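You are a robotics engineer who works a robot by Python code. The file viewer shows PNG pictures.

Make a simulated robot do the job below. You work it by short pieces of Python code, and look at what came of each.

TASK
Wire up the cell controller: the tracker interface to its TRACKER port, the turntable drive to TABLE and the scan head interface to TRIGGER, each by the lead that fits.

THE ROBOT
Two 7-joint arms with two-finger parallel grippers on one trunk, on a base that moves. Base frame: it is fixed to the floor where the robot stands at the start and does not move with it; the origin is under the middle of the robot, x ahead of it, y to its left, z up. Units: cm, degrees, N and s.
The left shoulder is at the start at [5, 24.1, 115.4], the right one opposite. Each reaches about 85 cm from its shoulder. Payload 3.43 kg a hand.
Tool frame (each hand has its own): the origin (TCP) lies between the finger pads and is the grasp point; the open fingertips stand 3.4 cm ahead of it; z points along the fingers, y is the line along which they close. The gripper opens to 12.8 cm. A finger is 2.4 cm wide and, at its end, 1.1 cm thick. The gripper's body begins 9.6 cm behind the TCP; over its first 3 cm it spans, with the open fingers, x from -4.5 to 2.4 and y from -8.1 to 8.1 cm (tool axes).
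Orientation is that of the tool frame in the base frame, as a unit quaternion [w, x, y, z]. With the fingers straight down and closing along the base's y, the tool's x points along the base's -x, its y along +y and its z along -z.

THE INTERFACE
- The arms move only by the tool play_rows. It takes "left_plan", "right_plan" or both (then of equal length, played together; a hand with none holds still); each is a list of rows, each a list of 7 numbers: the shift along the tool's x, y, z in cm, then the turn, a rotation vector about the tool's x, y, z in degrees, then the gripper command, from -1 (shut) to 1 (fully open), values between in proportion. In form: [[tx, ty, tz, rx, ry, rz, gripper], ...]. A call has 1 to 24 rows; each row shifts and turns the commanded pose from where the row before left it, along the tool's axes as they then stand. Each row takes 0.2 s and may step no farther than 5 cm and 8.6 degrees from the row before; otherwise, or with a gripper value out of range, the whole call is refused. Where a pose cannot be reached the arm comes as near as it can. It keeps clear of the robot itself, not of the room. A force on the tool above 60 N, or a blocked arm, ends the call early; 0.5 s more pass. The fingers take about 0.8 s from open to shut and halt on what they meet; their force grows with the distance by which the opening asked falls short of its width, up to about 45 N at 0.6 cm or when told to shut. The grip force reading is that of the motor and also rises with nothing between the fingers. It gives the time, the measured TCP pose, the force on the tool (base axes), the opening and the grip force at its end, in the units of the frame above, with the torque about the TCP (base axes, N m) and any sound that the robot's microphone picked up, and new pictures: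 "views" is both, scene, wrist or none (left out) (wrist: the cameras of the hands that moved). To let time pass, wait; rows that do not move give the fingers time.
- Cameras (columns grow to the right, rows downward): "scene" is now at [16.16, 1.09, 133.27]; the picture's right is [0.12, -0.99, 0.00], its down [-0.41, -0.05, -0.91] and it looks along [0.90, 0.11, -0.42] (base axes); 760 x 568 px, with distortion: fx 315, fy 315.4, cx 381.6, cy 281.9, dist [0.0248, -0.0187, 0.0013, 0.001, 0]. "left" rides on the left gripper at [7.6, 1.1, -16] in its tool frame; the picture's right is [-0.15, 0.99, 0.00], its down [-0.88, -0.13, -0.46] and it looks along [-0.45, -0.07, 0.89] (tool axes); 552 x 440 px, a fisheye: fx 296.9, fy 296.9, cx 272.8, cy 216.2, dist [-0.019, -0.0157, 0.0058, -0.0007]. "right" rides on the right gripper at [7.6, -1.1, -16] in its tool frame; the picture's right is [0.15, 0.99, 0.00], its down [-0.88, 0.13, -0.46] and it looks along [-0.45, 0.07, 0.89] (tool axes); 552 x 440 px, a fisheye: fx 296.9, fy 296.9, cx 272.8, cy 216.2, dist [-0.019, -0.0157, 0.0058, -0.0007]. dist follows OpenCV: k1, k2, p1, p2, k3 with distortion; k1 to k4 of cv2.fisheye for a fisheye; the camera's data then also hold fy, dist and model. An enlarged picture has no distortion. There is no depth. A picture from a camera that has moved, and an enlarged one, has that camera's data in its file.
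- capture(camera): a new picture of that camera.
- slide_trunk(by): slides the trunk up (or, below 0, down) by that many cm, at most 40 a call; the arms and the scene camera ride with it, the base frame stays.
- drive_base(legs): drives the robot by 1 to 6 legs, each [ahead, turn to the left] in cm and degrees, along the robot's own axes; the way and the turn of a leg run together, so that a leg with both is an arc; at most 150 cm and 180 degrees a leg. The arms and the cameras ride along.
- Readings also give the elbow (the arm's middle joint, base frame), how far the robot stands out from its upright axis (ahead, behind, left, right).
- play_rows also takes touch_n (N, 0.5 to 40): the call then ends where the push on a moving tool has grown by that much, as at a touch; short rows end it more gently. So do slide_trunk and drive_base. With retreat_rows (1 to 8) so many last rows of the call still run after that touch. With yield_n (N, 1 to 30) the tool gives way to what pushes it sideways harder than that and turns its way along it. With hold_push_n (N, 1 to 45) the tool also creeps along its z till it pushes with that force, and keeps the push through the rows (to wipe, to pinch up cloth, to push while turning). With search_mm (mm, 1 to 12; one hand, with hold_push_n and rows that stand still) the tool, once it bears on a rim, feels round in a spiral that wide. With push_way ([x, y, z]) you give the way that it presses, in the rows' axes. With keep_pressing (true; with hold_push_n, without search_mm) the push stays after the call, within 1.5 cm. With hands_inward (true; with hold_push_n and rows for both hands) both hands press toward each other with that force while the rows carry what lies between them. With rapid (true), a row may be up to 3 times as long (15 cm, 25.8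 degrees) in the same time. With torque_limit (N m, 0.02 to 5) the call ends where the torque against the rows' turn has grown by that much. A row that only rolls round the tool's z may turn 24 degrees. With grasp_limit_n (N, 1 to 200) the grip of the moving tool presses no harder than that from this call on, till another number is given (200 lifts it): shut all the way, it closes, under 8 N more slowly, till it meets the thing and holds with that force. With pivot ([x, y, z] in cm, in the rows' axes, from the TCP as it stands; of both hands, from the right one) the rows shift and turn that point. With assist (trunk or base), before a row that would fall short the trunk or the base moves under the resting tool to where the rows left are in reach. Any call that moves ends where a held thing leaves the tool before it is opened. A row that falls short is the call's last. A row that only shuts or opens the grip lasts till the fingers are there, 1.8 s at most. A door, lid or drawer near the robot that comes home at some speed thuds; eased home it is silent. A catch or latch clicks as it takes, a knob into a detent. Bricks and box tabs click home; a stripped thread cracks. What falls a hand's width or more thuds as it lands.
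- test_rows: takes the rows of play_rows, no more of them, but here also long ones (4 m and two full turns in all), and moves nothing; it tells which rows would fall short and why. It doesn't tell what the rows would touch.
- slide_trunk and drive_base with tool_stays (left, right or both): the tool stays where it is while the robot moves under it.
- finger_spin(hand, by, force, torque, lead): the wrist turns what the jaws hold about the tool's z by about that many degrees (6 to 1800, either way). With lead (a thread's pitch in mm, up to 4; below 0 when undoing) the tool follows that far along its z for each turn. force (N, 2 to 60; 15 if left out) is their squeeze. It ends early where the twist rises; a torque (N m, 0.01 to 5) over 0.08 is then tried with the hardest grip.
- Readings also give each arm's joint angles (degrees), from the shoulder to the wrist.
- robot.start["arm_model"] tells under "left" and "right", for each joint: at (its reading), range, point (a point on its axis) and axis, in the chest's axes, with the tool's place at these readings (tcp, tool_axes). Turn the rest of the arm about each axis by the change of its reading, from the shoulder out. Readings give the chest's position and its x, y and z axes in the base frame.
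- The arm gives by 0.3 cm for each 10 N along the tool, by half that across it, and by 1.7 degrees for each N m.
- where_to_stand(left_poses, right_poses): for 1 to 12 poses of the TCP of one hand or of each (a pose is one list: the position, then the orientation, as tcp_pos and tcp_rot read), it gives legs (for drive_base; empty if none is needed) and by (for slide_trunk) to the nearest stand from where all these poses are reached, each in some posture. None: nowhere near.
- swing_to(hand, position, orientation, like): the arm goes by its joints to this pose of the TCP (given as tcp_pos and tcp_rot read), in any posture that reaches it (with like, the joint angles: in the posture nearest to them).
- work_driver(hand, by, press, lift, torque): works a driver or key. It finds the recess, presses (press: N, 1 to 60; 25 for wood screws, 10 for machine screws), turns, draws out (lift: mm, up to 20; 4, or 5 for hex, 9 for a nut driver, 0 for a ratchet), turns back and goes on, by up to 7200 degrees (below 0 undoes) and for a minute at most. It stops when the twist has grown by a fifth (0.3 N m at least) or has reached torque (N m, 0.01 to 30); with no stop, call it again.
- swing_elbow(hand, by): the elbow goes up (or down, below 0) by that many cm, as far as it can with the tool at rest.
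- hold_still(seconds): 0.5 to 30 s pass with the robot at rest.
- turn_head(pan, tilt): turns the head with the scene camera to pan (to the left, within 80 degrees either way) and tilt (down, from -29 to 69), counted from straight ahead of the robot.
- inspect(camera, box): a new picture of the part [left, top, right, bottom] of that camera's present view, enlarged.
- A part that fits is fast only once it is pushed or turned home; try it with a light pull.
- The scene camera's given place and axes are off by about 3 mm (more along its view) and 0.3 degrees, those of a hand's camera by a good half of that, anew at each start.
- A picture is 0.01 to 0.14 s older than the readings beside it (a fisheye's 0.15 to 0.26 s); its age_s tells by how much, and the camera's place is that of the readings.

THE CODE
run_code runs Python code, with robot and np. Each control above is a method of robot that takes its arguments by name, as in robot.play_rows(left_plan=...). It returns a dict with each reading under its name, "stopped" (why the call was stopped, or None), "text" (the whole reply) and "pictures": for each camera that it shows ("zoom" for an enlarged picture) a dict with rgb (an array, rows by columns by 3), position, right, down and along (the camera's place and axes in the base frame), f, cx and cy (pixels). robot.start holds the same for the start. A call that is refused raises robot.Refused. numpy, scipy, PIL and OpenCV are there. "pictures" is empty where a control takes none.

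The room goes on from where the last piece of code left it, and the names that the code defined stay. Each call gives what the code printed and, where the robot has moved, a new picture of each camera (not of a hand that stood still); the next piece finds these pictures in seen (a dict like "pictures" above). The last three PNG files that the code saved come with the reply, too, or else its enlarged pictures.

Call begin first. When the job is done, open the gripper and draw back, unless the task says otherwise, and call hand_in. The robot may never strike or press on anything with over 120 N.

Request:
begin()

```text
The code runs in /workdir/runs/start0.
time_s: 0.0
left_tcp_pos: [35.29, 62.76, 110.95]
left_tcp_rot: [0.0, 0.0, 1.0, 0.0]
left_wrist_force: [-0.2, 0.8, 0.4]
left_ft_torque: [0.0, 0.03, 0.0]
left_opening: 12.81
left_finger_force: 0.1
left_joint angles: [-4.8, 126.4, -10.9, 68.2, -50.5, 90.1, 156.3]
left_elbow: [8.57, 49.19, 133.2]
right_tcp_pos: [41.54, -14.3, 110.97]
right_tcp_rot: [0.0, 0.0, 1.0, -0.001]
right_wrist_force: [0.8, -0.6, 0.4]
right_ft_torque: [-0.02, 0.03, 0.0]
right_opening: 12.81
right_finger_force: 0.1
right_joint angles: [107.1, 34.4, -76.3, 99.4, 108.9, -110.1, 70.1]
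right_elbow: [30.29, -40.18, 123.45]
trunk travel left (down, up): [-32.5, 7.6]
robot x, y, heading: [0.04, 0.17, -0.4]
stands out: [46.1, 28.0, 70.9, 46.6]
chest position: [-0.02, 0.08, 115.32]
chest axes: [[1.0, 0.0, 0.0], [0.0, 1.0, 0.0], [0.0, 0.0, 1.0]]
head pan, tilt: [6.8, 24.6]
at 0 s; pictures: scene, right, left
```

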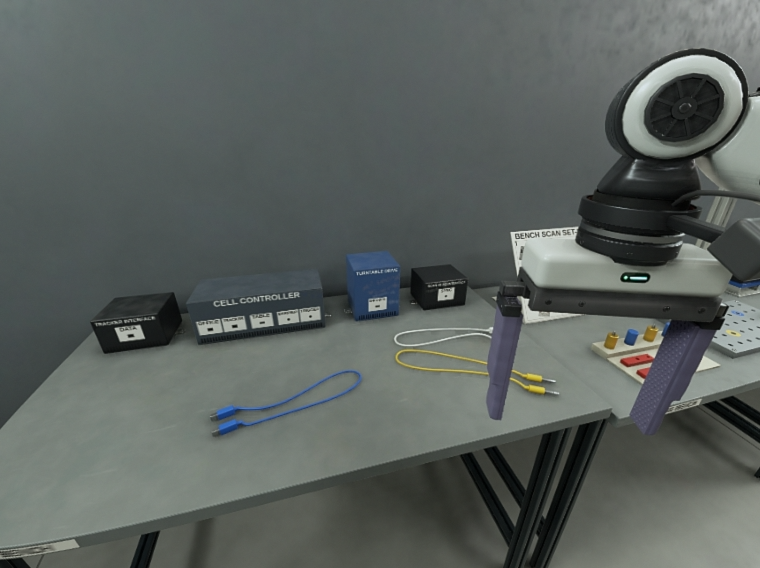

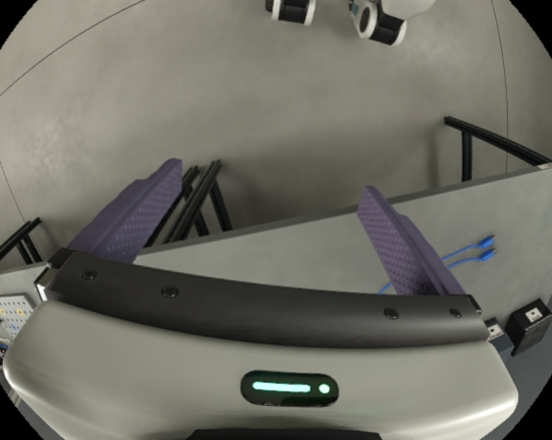

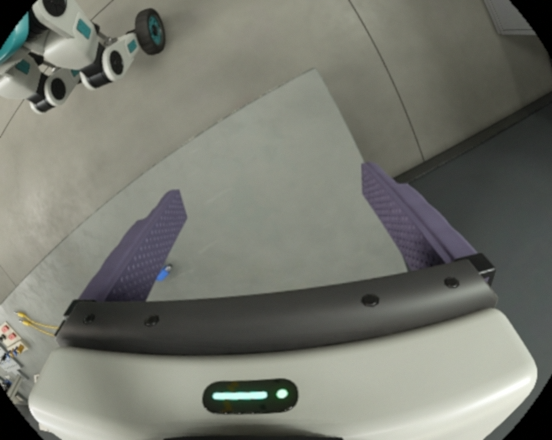

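```python
from PIL import Image
import cv2
print(robot.start.keys())
print(robot.start['text'] if 'text' in robot.start else '')
def save(rgb,name): Image.fromarray(np.asarray(rgb).astype(np.uint8)).save(name)
for i,b in enumerate([[80,260,340,360],[320,230,490,340],[190,310,580,450]]):
    r=robot.inspect(camera='scene',box=b)
    p=r['pictures']['zoom']; print(p['rgb'].shape,{k:v for k,v in p.items() if k!='rgb'})
    save(p['rgb'],f'z{i}.png')
```

```text
dict_keys(['stopped', 'text', 'time_s', 'left_tcp_pos', 'left_tcp_rot', 'left_wrist_force', 'left_ft_torque', 'left_opening', 'left_finger_force', 'left_joint angles', 'left_elbow', 'right_tcp_pos', 'right_tcp_rot', 'right_wrist_force', 'right_ft_torque', 'right_opening', 'right_finger_force', 'right_joint angles', 'right_elbow', 'trunk travel left (down, up)', 'robot x, y, heading', 'stands out', 'chest position', 'chest axes', 'head pan, tilt', 'pictures', 'arm_model'])
time_s: 0.0
left_tcp_pos: [35.29, 62.76, 110.95]
left_tcp_rot: [0.0, 0.0, 1.0, 0.0]
left_wrist_force: [-0.2, 0.8, 0.4]
left_ft_torque: [0.0, 0.03, 0.0]
left_opening: 12.81
left_finger_force: 0.1
left_joint angles: [-4.8, 126.4, -10.9, 68.2, -50.5, 90.1, 156.3]
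left_elbow: [8.57, 49.19, 133.2]
right_tcp_pos: [41.54, -14.3, 110.97]
right_tcp_rot: [0.0, 0.0, 1.0, -0.001]
right_wrist_force: [0.8, -0.6, 0.4]
right_ft_torque: [-0.02, 0.03, 0.0]
right_opening: 12.81
right_finger_force: 0.1
right_joint angles: [107.1, 34.4, -76.3, 99.4, 108.9, -110.1, 70.1]
right_elbow: [30.29, -40.18, 123.45]
trunk travel left (down, up): [-32.5, 7.6]
robot x, y, heading: [0.04, 0.17, -0.4]
stands out: [46.1, 28.0, 70.9, 46.6]
chest position: [-0.02, 0.08, 115.32]
chest axes: [[1.0, 0.0, 0.0], [0.0, 1.0, 0.0], [0.0, 0.0, 1.0]]
head pan, tilt: [6.8, 24.6]
(568, 760, 3) {'position': array([ 16.16,   1.09, 133.27]), 'right': array([ 0.1182, -0.993 ,  0.    ]), 'down': array([-0.4137, -0.0493, -0.9091]), 'along': array([ 0.9027,  0.1075, -0.4166]), 'f': 924.8, 'cx': 881.9, 'cy': 202.4, 'age_s': 0.045}
(568, 760, 3) {'position': array([ 16.16,   1.09, 133.27]), 'right': array([ 0.1182, -0.993 ,  0.    ]), 'down': array([-0.4137, -0.0493, -0.9091]), 'along': array([ 0.9027,  0.1075, -0.4166]), 'f': 1411.7, 'cx': 275.8, 'cy': 270.6, 'age_s': 0.045}
(568, 760, 3) {'position': array([ 16.16,   1.09, 133.27]), 'right': array([ 0.1182, -0.993 ,  0.    ]), 'down': array([-0.4137, -0.0493, -0.9091]), 'along': array([ 0.9027,  0.1075, -0.4166]), 'f': 618.2, 'cx': 374.1, 'cy': 93.5, 'age_s': 0.045}
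at 0 s; pictures: z0.png, z1.png, z2.png
```

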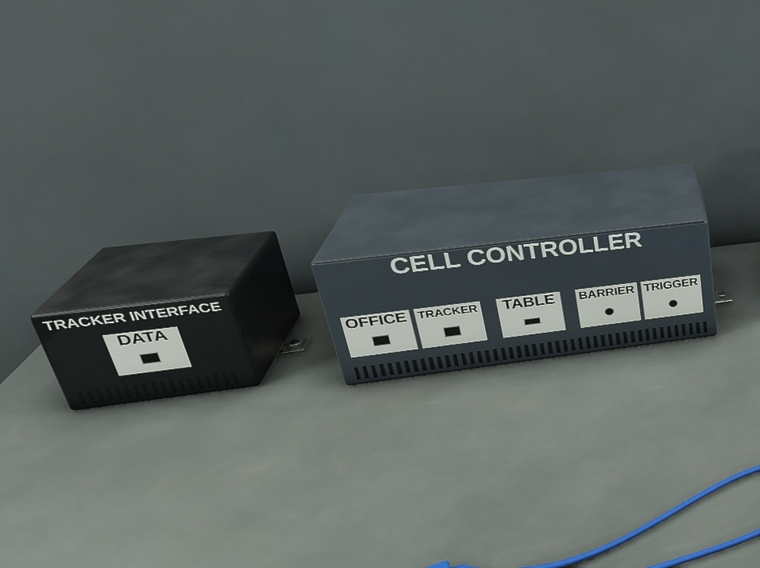

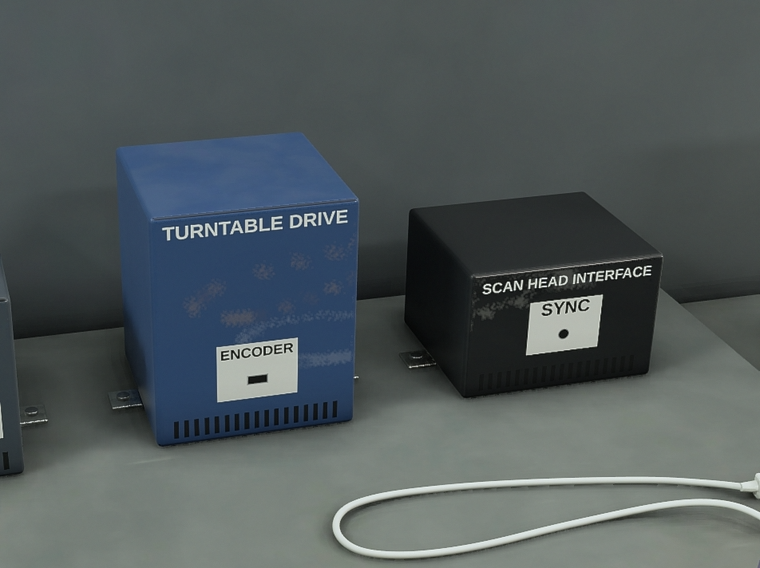

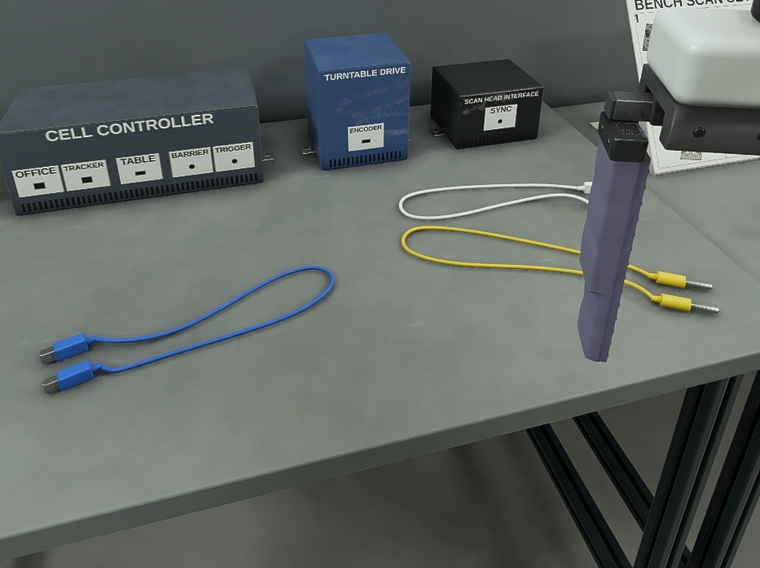

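```python
from scipy.spatial.transform import Rotation as Rot
import json
np.set_printoptions(precision=3,suppress=True,linewidth=160)
S=dict(robot.start)
def upd(r):
    for k,v in r.items():
        if k not in('pictures','text'): S[k]=v
    return r
def q2R(q): return Rot.from_quat([q[1],q[2],q[3],q[0]]).as_matrix()
def R2q(R):
    q=Rot.from_matrix(R).as_quat(); return [q[3],q[0],q[1],q[2]]
def pose(h): return np.array(S[h+'_tcp_pos'],float), q2R(S[h+'_tcp_rot'])
print(json.dumps(robot.start['arm_model'],default=lambda o:np.asarray(o).tolist()))
print({k:v for k,v in robot.start['pictures']['scene'].items() if k!='rgb'})
print({k:v for k,v in robot.start['pictures']['left'].items() if k!='rgb'})
r=upd(robot.turn_head(pan=-30,tilt=25)); save(r['pictures']['scene']['rgb'],'a.png')
r=upd(robot.turn_head(pan=45,tilt=35)); save(r['pictures']['scene']['rgb'],'b.png')
r=upd(robot.turn_head(pan=10,tilt=45)); 
```

```text
{"left": {"at": [-4.82, 126.44, -10.87, 68.22, -50.48, 90.13, 156.29], "range": [[-66.0, 170.0], [-23.0, 147.0], [-147.0, 147.0], [2.0, 144.0], [-164.0, 164.0], [-115.0, 115.0], [-172.0, 172.0]], "point": [[5.0, 17.67, 0.0], [5.0, 24.11, 0.0], [5.46, 31.6, 5.5], [8.48, 49.28, 17.88], [16.64, 54.55, 19.18], [35.32, 62.76, 19.23], [35.32, 62.76, 13.73]], "axis": [[0.0, -1.0, 0.0], [0.9965, 0.0, -0.0841], [-0.0499, -0.8045, -0.5919], [-0.2543, 0.5833, -0.7714], [-0.9154, -0.4025, -0.0026], [-0.4025, 0.9154, 0.0], [-0.0003, -0.0002, 1.0]], "slides": [false, false, false, false, false, false, false], "tcp": [35.33, 62.77, -4.37], "tool_axes": [[-1.0, -0.0005, -0.0003], [-0.0005, 1.0, 0.0002], [0.0003, 0.0002, -1.0]]}, "right": {"at": [107.14, 34.43, -76.28, 99.45, 108.87, -110.09, 70.13], "range": [[-66.0, 170.0], [-23.0, 147.0], [-147.0, 147.0], [2.0, 144.0], [-164.0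, 164.0], [-115.0, 115.0], [-172.0, 172.0]], "point": [[5.0, -17.68, 0.0], [5.0, -24.12, 0.0], [12.33, -29.37, 2.26], [30.34, -40.04, 8.31], [35.11, -32.41, 12.22], [41.63, -14.4, 19.22], [41.63, -14.4, 13.72]], "axis": [[0.0, -1.0, 0.0], [0.2948, 0.0, -0.9556], [0.7882, -0.5654, 0.2431], [-0.4145, -0.1957, 0.8887], [0.3194, 0.8832, 0.3434], [0.9404, -0.34, -0.0001], [-0.0001, 0.0, -1.0]], "slides": [false, false, false, false, false, false, false], "tcp": [41.63, -14.4, -4.38], "tool_axes": [[-1.0, 0.0001, 0.0001], [0.0001, 1.0, 0.0], [-0.0001, 0.0, -1.0]]}}
{'position': array([ 16.16,   1.09, 133.27]), 'right': array([ 0.118, -0.993,  0.   ]), 'down': array([-0.414, -0.049, -0.909]), 'along': array([ 0.903,  0.107, -0.417]), 'f': 315.0, 'cx': 381.6, 'cy': 281.9, 'fy': 315.4, 'dist': array([ 0.025, -0.019,  0.001,  0.001,  0.   ]), 'model': 'radial', 'age_s': 0.045}
{'position': array([ 27.53,  63.93, 126.97]), 'right': array([ 0.145,  0.99 , -0.   ]), 'down': array([ 0.881, -0.129,  0.455]), 'along': array([ 0.45 , -0.066, -0.89 ]), 'f': 296.9, 'cx': 272.8, 'cy': 216.2, 'fy': 296.9, 'dist': array([-0.019, -0.016,  0.006, -0.001]), 'model': 'fisheye', 'age_s': 0.185}
at 5 s; pictures: scene, a.png, b.png
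```

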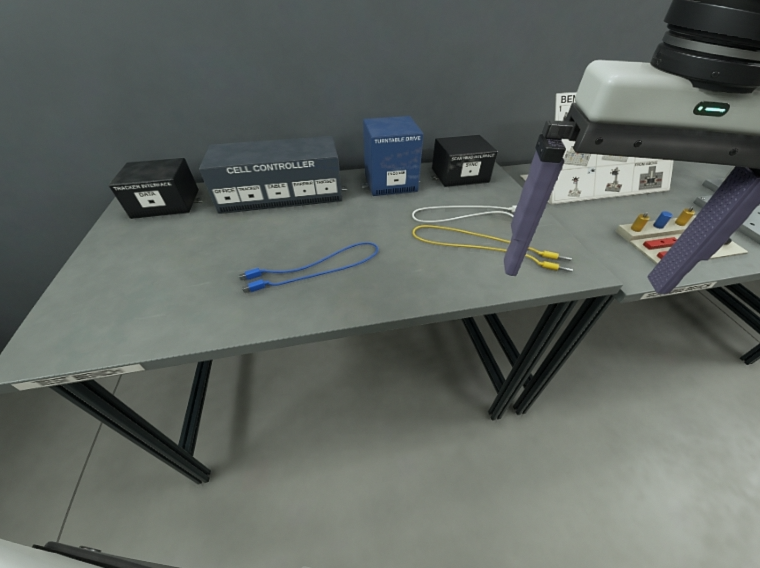

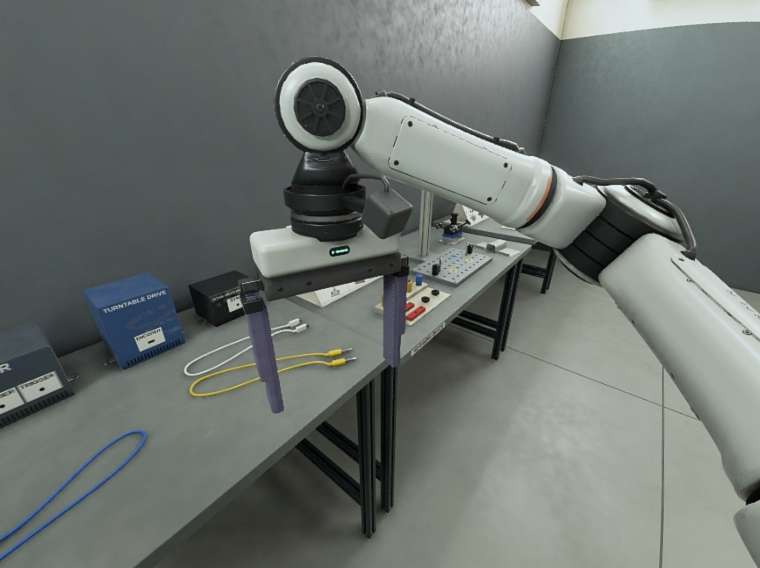

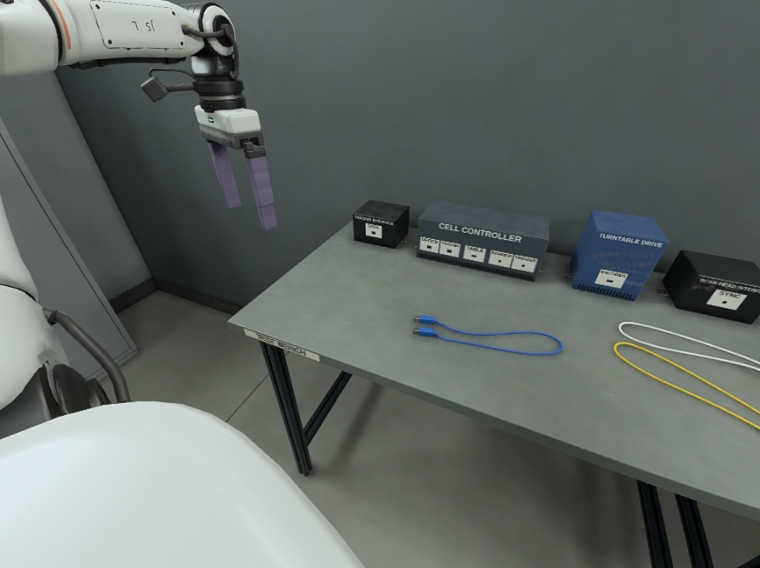

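```python
def ray(p,uv):
    u,v=uv; f=p['f']; fy=p.get('fy',f)
    K=np.array([[f,0,p['cx']],[0,fy,p['cy']],[0,0,1.]])
    m=p.get('model'); pt=np.array([[[u,v]]],float)
    if m=='fisheye': x,y=cv2.fisheye.undistortPoints(pt,K,np.array(p['dist'],float))[0,0]
    elif m is not None and p.get('dist') is not None: x,y=cv2.undistortPointsIter(pt,K,np.array(p['dist'],float),None,None,(3,50,1e-9))[0,0]
    else: x,y=(u-p['cx'])/f,(v-p['cy'])/fy
    d=x*np.array(p['right'])+y*np.array(p['down'])+np.array(p['along'])
    return np.array(p['position'],float),d/np.linalg.norm(d)
def proj(p,X):
    X=np.atleast_2d(np.array(X,float))-p['position']
    c=np.stack([X@p['right'],X@p['down'],X@p['along']],1)
    f=p['f']; fy=p.get('fy',f); K=np.array([[f,0,p['cx']],[0,fy,p['cy']],[0,0,1.]]); m=p.get('model')
    if m=='fisheye': o=cv2.fisheye.projectPoints(c[None],np.zeros(3),np.zeros(3),K,np.array(p['dist'],float))[0][0]
    elif m is not None: o=cv2.projectPoints(c,np.zeros(3),np.zeros(3),K,np.array(p['dist'],float))[0][:,0]
    else: o=np.stack([f*c[:,0]/c[:,2]+p['cx'],fy*c[:,1]/c[:,2]+p['cy']],1)
    return o if len(o)>1 else o[0]
def tri(rays):
    A=np.zeros((3,3));b=np.zeros(3)
    for o,d in rays:
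        M=np.eye(3)-np.outer(d,d);A+=M;b+=M@o
    X=np.linalg.solve(A,b)
    return X,[round(float(np.linalg.norm(np.cross(X-o,d))),3) for o,d in rays]
def onplane(p,uv,z):
    o,d=ray(p,uv); return o+d*(z-o[2])/d[2]
P0=robot.start['pictures']
print(tri([ray(P0['scene'],(226,412)),ray(P0['right'],(486,242))]))
print(tri([ray(P0['scene'],(228,427)),ray(P0['right'],(486,242))]))
print(tri([ray(P0['scene'],(226,412)),ray(P0['right'],(486,256))]))
print(tri([ray(P0['scene'],(228,427)),ray(P0['left'],(164,273))]))
print(tri([ray(P0['scene'],(132,334)),ray(P0['right'],(534,314))]))
sc=seen['scene']
for z in (75,80,85):
  print(z,[onplane(sc,uv,z) for uv in [(0,385),(620,286),(300,335),(130,217),(219,211),(341,201),(372,195),(420,192),(444,186),(491,182)]])
```

```text
(array([56.286, 35.225, 84.514]), [1.437, 1.437])
(array([55.925, 35.371, 82.843]), [0.07, 0.07])
(array([59.596, 38.057, 82.529]), [0.026, 0.026])
(array([58.881, 36.994, 81.216]), [1.248, 1.248])
(array([75.301, 71.361, 88.151]), [0.078, 0.078])
75 [array([30.017, 77.25 , 75.   ]), array([ 78.3  , -46.079,  75.   ]), array([50.825, 25.343, 75.   ]), array([84.04 , 93.099, 75.   ]), array([91.981, 67.744, 75.   ]), array([104.753,  31.115,  75.   ]), array([110.396,  21.697,  75.   ]), array([115.262,   5.705,  75.   ]), array([120.935,  -2.311,  75.   ]), array([126.755, -18.881,  75.   ])]
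80 [array([28.657, 70.376, 80.   ]), array([ 72.563, -41.773,  80.   ]), array([47.579, 23.174, 80.   ]), array([77.783, 84.789, 80.   ]), array([85.004, 61.732, 80.   ]), array([96.618, 28.423, 80.   ]), array([101.749,  19.859,  80.   ]), array([106.175,   5.316,  80.   ]), array([111.333,  -1.973,  80.   ]), array([116.626, -17.041,  80.   ])]
85 [array([27.296, 63.503, 85.   ]), array([ 66.826, -37.467,  85.   ]), array([44.332, 21.006, 85.   ]), array([71.526, 76.478, 85.   ]), array([78.027, 55.72 , 85.   ]), array([88.484, 25.732, 85.   ]), array([93.103, 18.021, 85.   ]), array([97.087,  4.928, 85.   ]), array([101.732,  -1.634,  85.   ]), array([106.497, -15.201,  85.   ])]
at 5 s; pictures: none, as the robot has not moved
```

```python
for uv in [(0,385),(150,360),(300,335),(450,311),(620,286)]: print(onplane(sc,uv,82))
r=upd(robot.drive_base(legs=[[0,21.5]])); print(r['text'])
r=upd(robot.turn_head(pan=0,tilt=69)); save(r['pictures']['scene']['rgb'],'a.png')
r=upd(robot.turn_head(pan=0,tilt=35))
```

```text
[28.112 67.627 82.   ]
[36.885 45.93  82.   ]
[46.28  22.307 82.   ]
[56.939 -4.88  82.   ]
[ 70.268 -40.051  82.   ]
time_s: 6.7
left_tcp_pos: [10.18, 71.24, 111.13]
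left_tcp_rot: [0.0, -0.185, 0.983, 0.0]
left_wrist_force: [-0.6, 0.2, 0.4]
left_ft_torque: [-0.04, -0.01, 0.03]
left_opening: 12.81
left_finger_force: 0.0
left_joint angles: [-4.7, 126.5, -11.0, 68.3, -50.5, 90.1, 156.3]
left_elbow: [-9.74, 49.1, 133.43]
right_tcp_pos: [44.03, 1.62, 110.95]
right_tcp_rot: [0.0, -0.186, 0.983, 0.0]
right_wrist_force: [0.7, 0.2, 0.4]
right_ft_torque: [0.0, 0.0, 0.04]
right_opening: 12.81
right_finger_force: 0.1
right_joint angles: [107.1, 34.5, -76.2, 99.5, 108.9, -110.1, 70.1]
right_elbow: [42.53, -26.15, 123.71]
trunk travel left (down, up): [-32.5, 7.6]
robot x, y, heading: [0.03, -0.13, 21.1]
stands out: [46.1, 28.0, 70.9, 46.7]
chest position: [-0.01, 0.08, 115.33]
chest axes: [[0.9317, 0.3633, 0.0], [-0.3633, 0.9317, 0.0001], [0.0001, -0.0001, 1.0]]
head pan, tilt: [10.1, 44.9]
at 9 s; pictures: scene, right, left, a.png
```

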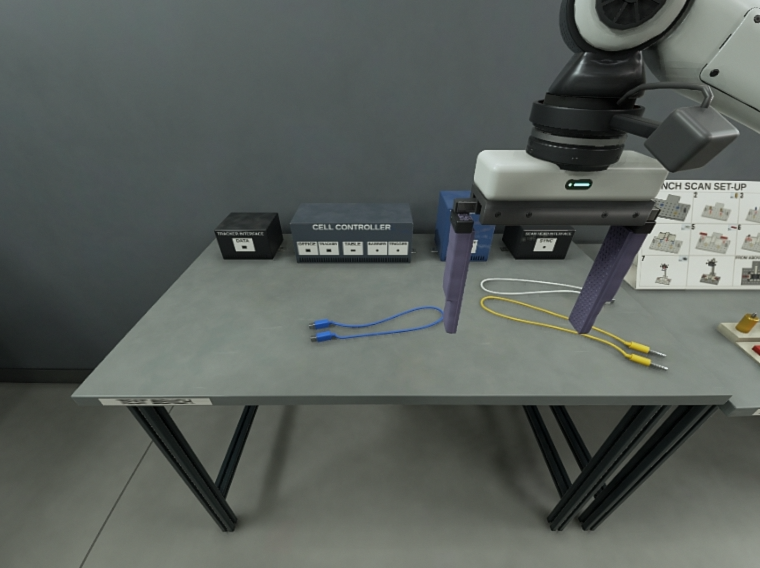

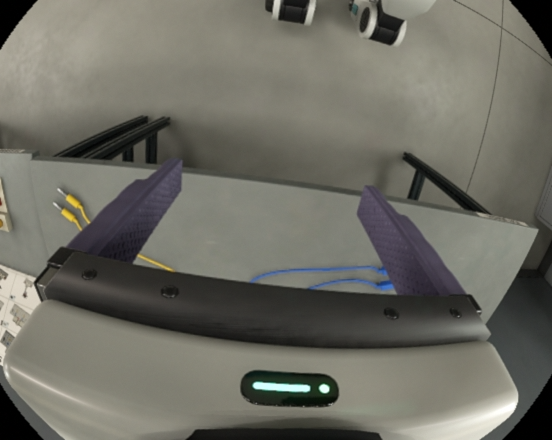

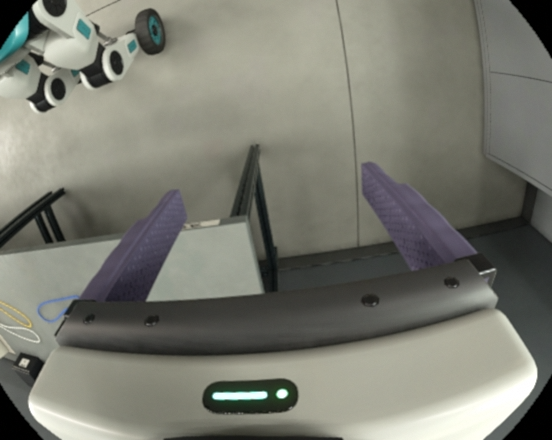

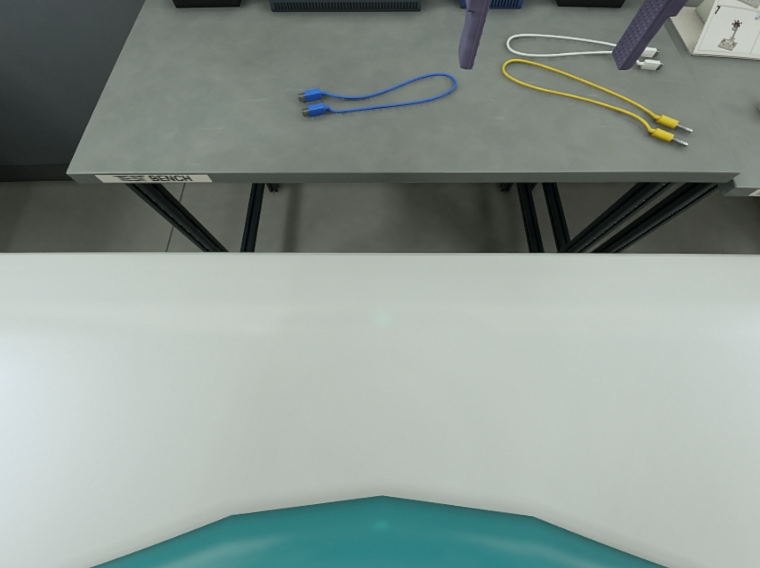

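```python
TH=np.radians(21.4)
def Rz(a): return np.array([[np.cos(a),-np.sin(a),0],[np.sin(a),np.cos(a),0],[0,0,1.]])
RB=Rz(TH)
def W(p): return RB@np.array(p,float)      # bench -> world
def B(p): return RB.T@np.array(p,float)    # world -> bench
G={'left':1.0,'right':1.0}
def gcmd(w): return float(np.clip(w/12.8*2-1,-1,1))
def mkrows(p0,R0,p1,R1,g,step=4.0,dstep=7.5,n=None):
    rv=Rot.from_matrix(R0.T@R1).as_rotvec()
    if n is None: n=max(1,int(np.ceil(max(np.linalg.norm(p1-p0)/step,np.degrees(np.linalg.norm(rv))/dstep))))
    rows=[];p,R=p0,R0
    for i in range(1,n+1):
        pn=p0+(p1-p0)*i/n; Rn=R0@Rot.from_rotvec(rv*i/n).as_matrix()
        rows.append([*map(float,R.T@(pn-p)),*map(float,np.degrees(rv/n)),g]); p,R=pn,Rn
    return rows
def bpose(h):
    p,R=pose(h); return B(p),RB.T@R
def brief(r,h):
    p,R=bpose(h)
    print(h,'t',r['time_s'],'pos',p.round(2),'z',R[:,2].round(3),'x',R[:,0].round(3),'F',B(r[h+'_wrist_force']).round(1),'open',r[h+'_opening'],'gf',r[h+'_finger_force'],'J',r[h+'_joint angles'],'stopped:',r['stopped'])
def extra(r):
    ks=set(k for k in robot.start.keys())
    for l in r['text'].split('\n'):
        if l.split(':')[0] not in ks: print('   >>',l)
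def move(h,p=None,R=None,g=None,step=4.0,dstep=7.5,quiet=False,**kw):
    """p,R in bench frame"""
    p0,R0=bpose(h)
    p1=p0 if p is None else np.array(p,float); R1=R0 if R is None else R
    if g is not None: G[h]=g
    rows=mkrows(p0,R0,p1,R1,G[h],step,dstep)
    for i in range(0,len(rows),24):
        r=upd(robot.play_rows(**{h+'_plan':rows[i:i+24]},**kw))
        if r['stopped']: break
    if not quiet or r['stopped']: brief(r,h); extra(r)
    return r
def test(h,wps):
    p0,R0=bpose(h); rows=[]
    for p,R in wps:
        p=np.array(p,float); rows+=mkrows(p0,R0,p,R,G[h],n=1); p0,R0=p,R
    r=robot.test_rows(**{h+'_plan':rows}); print(r['text']); return r
def tool(az,tilt,camtop=False):
    """fingers lean toward azimuth az (deg, bench frame; 0 = into the wall) by tilt from straight down"""
    a=np.array([np.cos(np.radians(az)),np.sin(np.radians(az)),0]);t=np.radians(tilt)
    z=np.sin(t)*a+np.cos(t)*np.array([0,0,-1.]); x=np.cos(t)*a+np.sin(t)*np.array([0,0,1.])
    if not camtop: x=-x
    return np.stack([x,np.cross(z,x),z],1)
print(bpose('left'),bpose('right'))
test('right',[([30,-48,113],tool(0,0))])
test('left',[([35,48,113],tool(0,0))])
```

```text
(array([ 35.463,  62.618, 111.12 ]), array([[-1.   ,  0.001,  0.   ],
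       [ 0.001,  1.   ,  0.   ],
       [ 0.   ,  0.   , -1.   ]])) (array([ 41.587, -14.526, 110.96 ]), array([[-1.   , -0.001,  0.   ],
       [-0.001,  1.   ,  0.   ],
       [ 0.   ,  0.   , -1.   ]]))
right hand would fall short: row 1 (row 1: joint 1, 6 at its end (1 is at the shoulder); short by 6.0 cm and 0.0 degrees; another posture of the arm reaches the last pose; with assist the robot looks for a place from which the rows are in reach)
every row is in reach
at 9 s; pictures: scene
```

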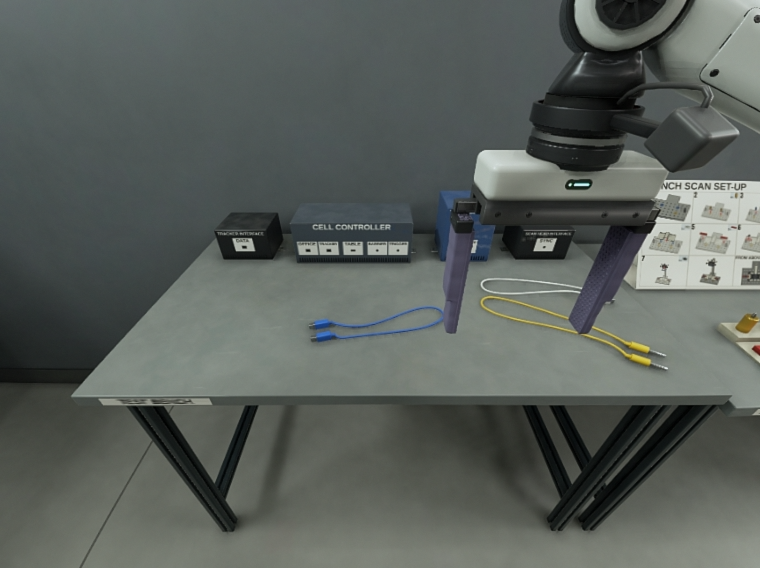

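```python
from scipy.optimize import least_squares
AM=robot.start['arm_model']
def fk(h,q,pts=False):
    m=AM[h]; R=np.eye(3); t=np.zeros(3); P=[]
    for i in range(7):
        a=np.array(m['axis'][i]);a=a/np.linalg.norm(a);p=np.array(m['point'][i])
        P.append(R@p+t)
        Ri=Rot.from_rotvec(a*np.radians(q[i]-m['at'][i])).as_matrix()
        t=R@(p-Ri@p)+t; R=R@Ri
    T=np.array(m['tool_axes']).T
    o=(R@np.array(m['tcp'])+t, R@T)
    return (o+(np.array(P),)) if pts else o
def chest():
    return B(S['chest position']), RB.T@np.array(S['chest axes']).T
def ik(h,p,R,q0=None,c=None,n=12,wlim=1.0):
    cp,cR=chest() if c is None else (np.array(c,float),np.eye(3))
    pl=cR.T@(np.array(p,float)-cp);Rl=cR.T@R
    rg=np.array(AM[h]['range']);mid=rg.mean(1);half=(rg[:,1]-rg[:,0])/2
    def f(q,w):
        a,b=fk(h,q); return np.r_[a-pl,np.degrees(Rot.from_matrix(Rl.T@b).as_rotvec())*0.5, w*((q-mid)/half)**3]
    out=[];rs=np.random.RandomState(0)
    starts=[np.clip(q0,rg[:,0]+.1,rg[:,1]-.1)] if q0 is not None else [mid+half*rs.uniform(-.7,.7,7) for _ in range(n)]
    for s in starts:
        o=least_squares(f,s,bounds=(rg[:,0],rg[:,1]),args=(0.3*wlim,),max_nfev=60)
        e=np.linalg.norm(o.fun[:6]); mg=np.min(np.minimum(o.x-rg[:,0],rg[:,1]-o.x))
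        if e<0.3 and not any(np.abs(o.x-x[1]).max()<15 for x in out): out.append((round(mg,1),o.x.round(0),(cR@fk(h,o.x,True)[2][3]+cp).round(0)))
    return sorted(out,key=lambda x:-x[0])
for h in('left','right'):
    print(fk(h,S[h+'_joint angles'])[0]+chest()[0],bpose(h)[0])
import time;t=time.time()
for s in ik('right',[35,-50,113],tool(0,0)): print(s)
print(time.time()-t)
c=[22,0,115.3]
for name,h,p,az in [('bluepick','left',[65,12,86],90),('DATA','left',[95,41,90],0),('TRACKER','left',[95,15,90],0),('bluepick','right',[65,12,86],90),('whitepick','right',[82,-58,86],-90),('yelpick','right',[61,-50,86],-110),('TABLE','right',[95,8,90],0),('SYNC','right',[95,-48,90],0)]:
    for ct in (False,True):
        print(name,h,ct,ik(h,p,tool(az,25,ct),c=c,n=6)[:2])
```

```text
[ 35.298  62.871 110.976] [ 35.463  62.618 111.12 ]
[ 41.638 -14.287 110.96 ] [ 41.587 -14.526 110.96 ]
(np.float64(17.9), array([  6., 122.,   3.,  93., 122., -97.,   4.]), array([  5., -50., 132.]))
(np.float64(13.3), array([132., -10.,  98.,  93.,  48.,  89., 101.]), array([ 28., -21., 136.]))
(np.float64(12.8), array([ 125.,  -10.,   90.,   93., -125.,  -95.,  -84.]), array([ 30., -21., 133.]))
(np.float64(0.0), array([   3.,  114.,   14.,   93.,  -65.,  104., -172.]), array([  6., -52., 128.]))
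(np.float64(0.0), array([  3., 139., -13.,  93., -41.,  83., 172.]), array([  6., -45., 139.]))
1.7219009399414062
bluepick left False [(np.float64(24.9), array([ 100.,   11., -116.,   94.,  -86.,   90.,  -11.]), array([ 57.,  28., 120.])), (np.float64(2.7), array([  99.,   12., -115.,   94.,   93.,  -91.,  169.]), array([ 57.,  29., 119.]))]
bluepick left True [(np.float64(23.0), array([  98.,   12., -114.,   94.,   92.,  -92.,  -11.]), array([ 58.,  29., 119.])), (np.float64(2.8), array([ 101.,   11., -118.,   94.,  -85.,   88.,  169.]), array([ 57.,  28., 120.]))]
DATA left False [(np.float64(21.5), array([ 80.,  26., -59.,  24.,  64., -67.,  -6.]), array([ 55.,  36., 111.])), (np.float64(21.5), array([ 87.,   5.,  95.,  24., 100.,  64., 148.]), array([ 58.,  29., 114.]))]
DATA left True [(np.float64(21.3), array([ 85.,  28., -84.,  23., -93.,  62.,  -5.]), array([ 55.,  37., 113.])), (np.float64(17.7), array([ 78.,   8.,  47.,  23., -34., -72., 154.]), array([ 57.,  30., 110.]))]
TRACKER left False [(np.float64(32.6), array([ 81.,  10., -76.,  39.,  63., -69.,  30.]), array([ 58.,  27., 111.])), (np.float64(24.4), array([  88.,   10.,  -95.,   39., -100.,   63., -148.]), array([ 58.,  28., 114.]))]
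TRACKER left True [(np.float64(33.2), array([  87.,   10.,  -92.,   39., -103.,   64.,   32.]), array([ 58.,  28., 114.])), (np.float64(23.5), array([  85.,   10.,  -85.,   39.,   71.,  -66., -149.]), array([ 58.,  28., 113.]))]
bluepick right False [(np.float64(31.8), array([ 74.,   9., -85.,  88.,  80., -67., -13.]), array([ 57., -27., 107.])), (np.float64(6.4), array([  69.,    8.,  -79.,   88., -105.,   72.,  166.]), array([ 56., -27., 105.]))]
bluepick right True [(np.float64(32.0), array([ 79.,   9., -91.,  88., -95.,  62., -12.]), array([ 57., -27., 110.])), (np.float64(9.8), array([ 60.,   5., -67.,  88.,  66., -82., 162.]), array([ 54., -25., 100.]))]
whitepick right False [(np.float64(22.2), array([ 78.,  35., -72.,  24.,  51., -81.,  82.]), array([ 53., -40., 110.])), (np.float64(22.2), array([ 74.,  33., -52.,  24.,  34., -84.,  79.]), array([ 53., -40., 109.]))]
whitepick right True [(np.float64(22.2), array([ 79.,  35., -76.,  24.,  54., -80., -98.]), array([ 53., -40., 111.])), (np.float64(22.1), array([  83.,   35.,  -97.,   24., -108.,   77.,   84.]), array([ 53., -40., 112.]))]
yelpick right False [(np.float64(17.1), array([ 81.,  73., -93., 102.,  69., -98., 140.]), array([ 38., -53., 113.])), (np.float64(17.0), array([-49., 126.,  16., 102., -89.,  69., -35.]), array([ 42., -49., 126.]))]
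yelpick right True [(np.float64(18.1), array([  84.,   73.,  -97.,  102., -111.,   97.,  140.]), array([ 38., -53., 114.])), (np.float64(18.0), array([ 84.,  73., -97., 102.,  69., -97., -40.]), array([ 38., -53., 114.]))]
TABLE right False []
TABLE right True []
SYNC right False []
SYNC right True []
at 9 s; pictures: none, as the robot has not moved
```

```python
Rl=tool(-90,35)
print(ik('left',[15,55,108],Rl,n=10)[:4])
test('left',[([15,55,108],Rl)])
print(ik('right',[25,-55,108],tool(90,35),n=10)[:4])
print(ik('right',[40,-45,108],tool(0,35),n=10)[:4])
print(ik('right',[40,-45,108],tool(0,35,True),n=10)[:4])
```

```text
[(np.float64(12.8), array([ 37., 134., -62.,  87., -29., 102.,  49.]), array([ -6.,  48., 132.])), (np.float64(5.2), array([  55.,  127.,  -61.,   87.,  141., -110., -119.]), array([ -9.,  50., 126.])), (np.float64(2.0), array([ 126.,   29.,   83.,   87., -137., -113.,  153.]), array([ 26.,  41., 131.]))]
every row is in reach
[(np.float64(14.8), array([ 18., 124., -42.,  77., -24., 100.,  56.]), array([  1., -50., 131.])), (np.float64(7.1), array([  37.,  114.,  -41.,   77.,  141., -108., -112.]), array([ -1., -53., 125.])), (np.float64(0.0), array([ 126.,   25.,   94.,   77., -131., -115.,  172.]), array([ 27., -39., 131.])), (np.float64(0.0), array([ 147.,   28.,  109.,   77., -150., -103., -172.]), array([ 20., -40., 137.]))]
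[(np.float64(20.3), array([-21.,  77.,  56., 124.,  83., -93.,  22.]), array([  4., -55., 110.])), (np.float64(14.6), array([  60.,  108.,  -41.,  124.,  -84.,   69., -157.]), array([ -1., -54., 121.])), (np.float64(14.5), array([ -23.,   77.,   58.,  124.,  -96.,   93., -158.]), array([  4., -55., 110.])), (np.float64(6.8), array([141., -16., 109., 124.,  84.,  69.,  76.]), array([ 24., -17., 139.]))]
[(np.float64(20.4), array([ 52., 111., -36., 124., -82.,  65.,  22.]), array([ -2., -53., 123.])), (np.float64(20.4), array([-22.,  77.,  57., 124., -96.,  93.,  22.]), array([  4., -55., 110.])), (np.float64(14.8), array([  65.,  106.,  -45.,  124.,   95.,  -71., -157.]), array([ -1., -54., 120.])), (np.float64(6.0), array([139., -17., 107., 124., -94., -72.,  76.]), array([ 25., -17., 138.]))]
at 9 s; pictures: scene
```

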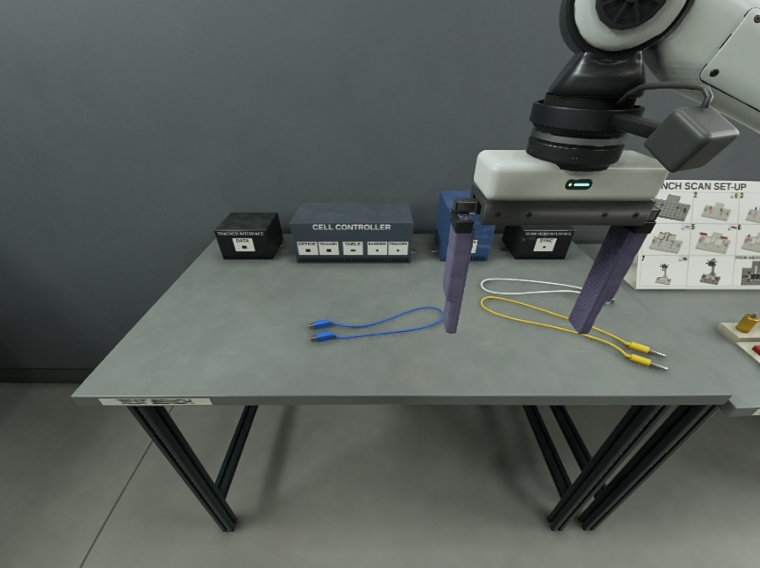

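```python
r=move('left',[15,55,108],Rl)
test('right',[([45,-45,108],tool(0,30))])
```

```text
left t 12.5 pos [ 14.88  55.04 107.78] z [ 0.002 -0.573 -0.82 ] x [ 0.004  0.82  -0.573] F [-0.6 -0.4  0.2] open 12.81 gf 0.2 J [50.8, 128.7, -61.5, 86.9, -37.4, 107.6, 57.5] stopped: None
   >> left joints allow a turn about the tool's z of: [240.0, -150.0]
every row is in reach
at 12 s; pictures: scene, left
```

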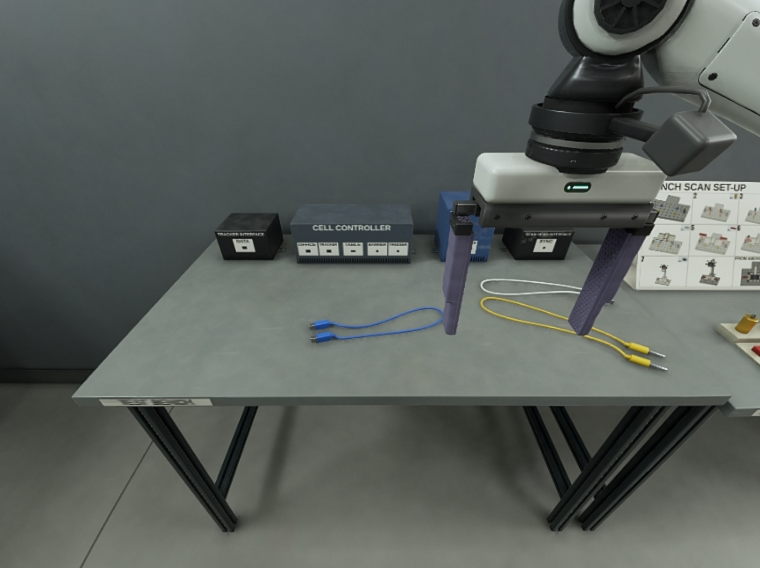

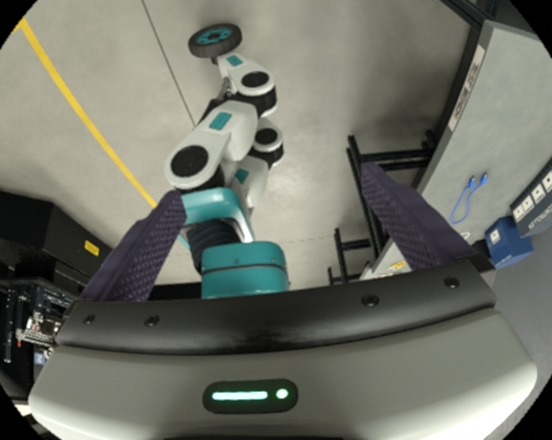

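```python
def onv(p,uv,v):
    o,d=ray(p,uv);o=B(o);d=B(d); return o+d*(v-o[1])/d[1]
def onu(p,uv,u):
    o,d=ray(p,uv);o=B(o);d=B(d); return o+d*(u-o[0])/d[0]
def onz(p,uv,z): return B(onplane(p,uv,z))
L=seen['left']
for uv,v in [((286,262),10),((286,262),0),((276,95),20),((283,150),-15),((242,35),25)]: print(uv,onv(L,uv,v))
r=move('right',[45,-45,110],tool(0,30))
```

```text
(286, 262) [13.235 10.    95.77 ]
(286, 262) [12.78   0.    92.316]
(276, 95) [16.406 20.    53.542]
(283, 150) [ 15.989 -15.     43.472]
(242, 35) [ 8.652 25.    22.979]
right t 14.6 pos [ 45.11 -44.89 110.07] z [ 0.501  0.002 -0.865] x [-0.865 -0.001 -0.501] F [-0.7  0.5 -0.3] open 12.81 gf 0.0 J [106.6, 86.6, -77.8, 109.9, 89.0, -89.0, 23.1] stopped: None
   >> right joints allow a turn about the tool's z of: [140.0, -190.0]
at 15 s; pictures: scene, right
```

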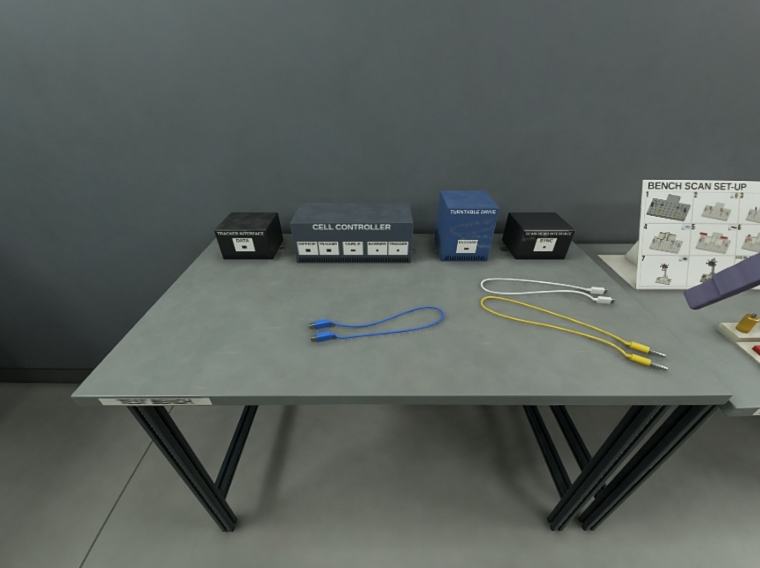

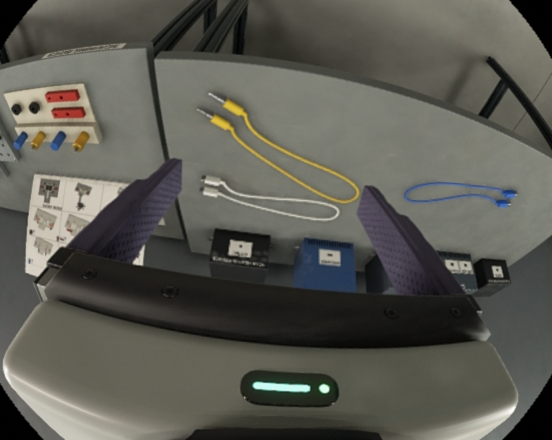

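```python
PIC={}
def cap(cam):
    r=upd(robot.capture(camera=cam)); return r['pictures'][cam]
def zoom(cam,X,half=63,name=None,view=None):
    v=view if view is not None else cap(cam)
    c=proj(v,W(X)); H,Wd=v['rgb'].shape[:2]; hy=half*H/Wd
    x=float(np.clip(c[0],half,Wd-half)); y=float(np.clip(c[1],hy,H-hy))
    r=upd(robot.inspect(camera=cam,box=[x-half,y-hy,x+half,y+hy])); p=r['pictures']['zoom']
    if name: PIC[name]=p; save(p['rgb'],name+'.png')
    return p
v=cap('scene'); PIC['far']=v
zoom('scene',[97,41,87],63,'f_data',v); zoom('scene',[97,8,87],63,'f_ctl',v); zoom('scene',[97,-36,87],63,'f_right',v)
r=upd(robot.drive_base(legs=[[27,0]])); print(r['text'])
```

```text
time_s: 16.8
left_tcp_pos: [19.47, 66.85, 107.94]
left_tcp_rot: [0.248, 0.54, 0.786, -0.17]
left_wrist_force: [-0.1, -0.1, -0.3]
left_ft_torque: [-0.04, -0.02, 0.01]
left_opening: 12.81
left_finger_force: 0.0
left_joint angles: [50.6, 128.7, -61.1, 86.7, -37.4, 107.9, 57.8]
left_elbow: [-0.09, 52.72, 127.68]
right_tcp_pos: [83.82, -15.72, 110.07]
right_tcp_rot: [0.254, -0.178, 0.949, 0.048]
right_wrist_force: [0.4, -0.5, 0.2]
right_ft_torque: [-0.02, 0.0, 0.0]
right_opening: 12.81
right_finger_force: 0.1
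right_joint angles: [106.6, 86.6, -77.8, 110.0, 88.9, -89.0, 23.3]
right_elbow: [53.12, -38.26, 116.71]
trunk travel left (down, up): [-32.5, 7.6]
robot x, y, heading: [25.1, 9.72, 21.1]
stands out: [47.9, 28.0, 74.4, 60.8]
chest position: [25.5, 10.04, 115.28]
chest axes: [[0.933, 0.3599, -0.0002], [-0.3599, 0.933, 0.0], [0.0002, 0.0001, 1.0]]
head pan, tilt: [0.0, 35.0]
at 17 s; pictures: scene, right, left, f_data.png, f_ctl.png, f_right.png
```

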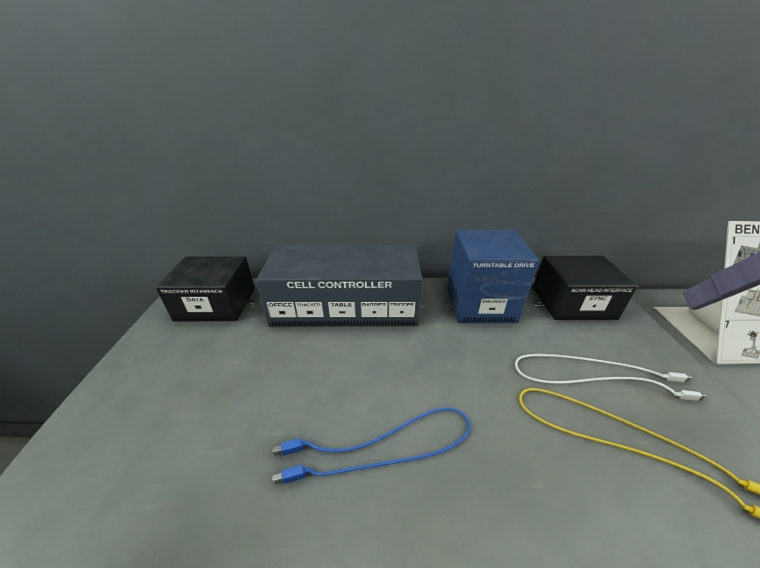

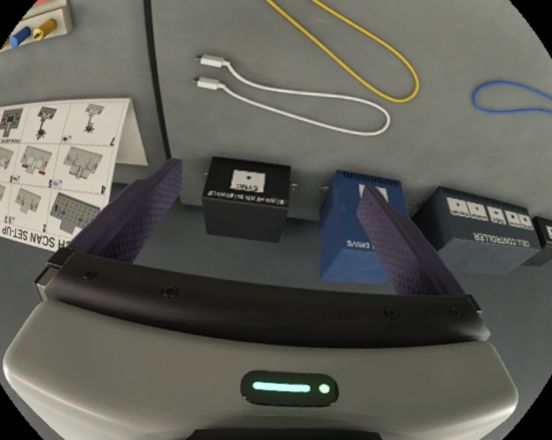

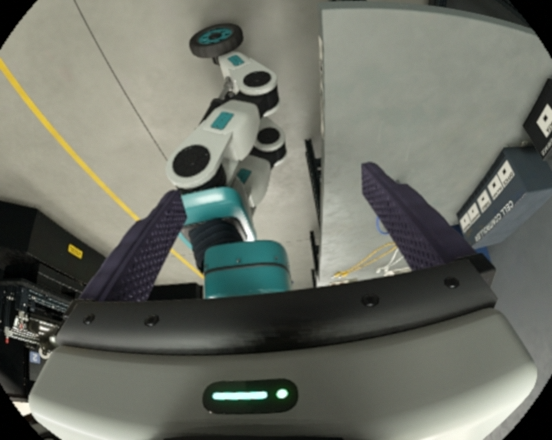

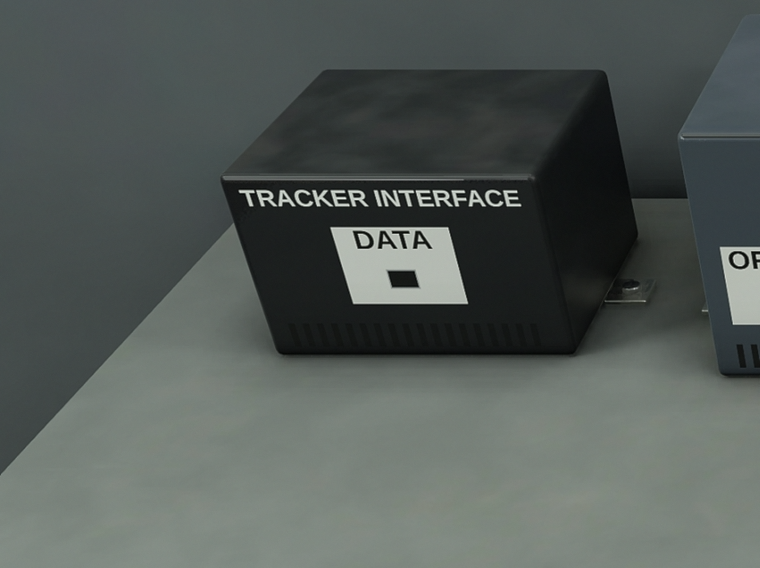

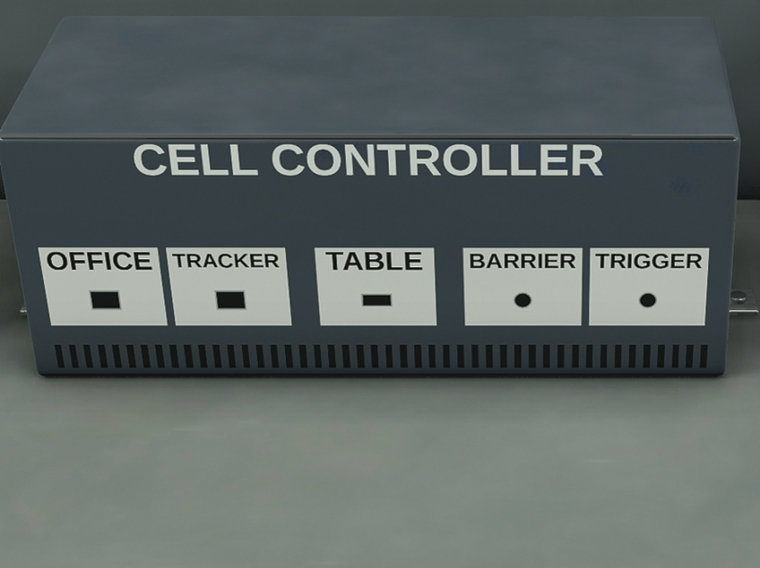

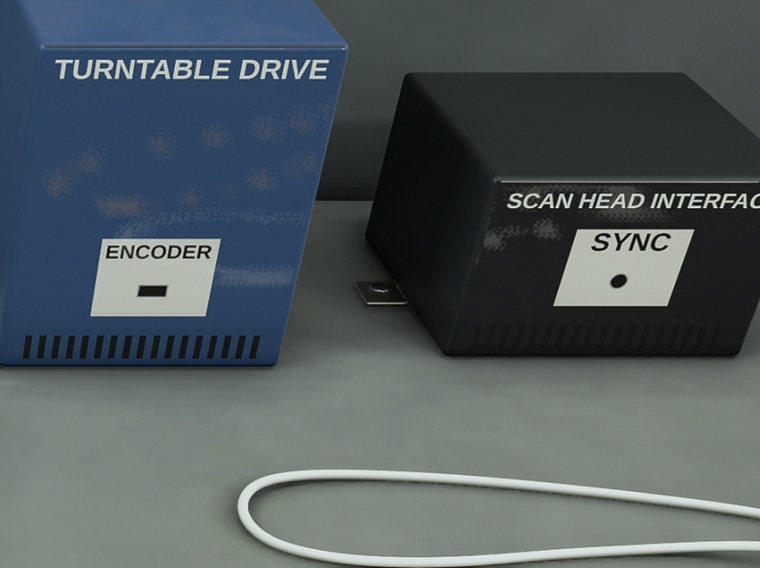

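```python
r=upd(robot.turn_head(pan=0,tilt=40)); v=r['pictures']['scene']; PIC['near']=v
zoom('scene',[97,41,87],63,'n_data',v); zoom('scene',[97,13,87],63,'n_ctl1',v); zoom('scene',[97,1,87],63,'n_ctl2',v); zoom('scene',[97,-25,87],63,'n_enc',v);zoom('scene',[97,-48,87],63,'n_sync',v)
p=zoom('scene',[67,13,82.5],50,'n_blue',v)
r=upd(robot.turn_head(pan=-50,tilt=45)); v=r['pictures']['scene']
p=zoom('scene',[79,-55,82.5],50,'n_white',v)
p=zoom('scene',[60,-52,82.5],50,'n_yel',v)
```

```text
at 19 s; pictures: scene, n_blue.png, n_white.png, n_yel.png
```

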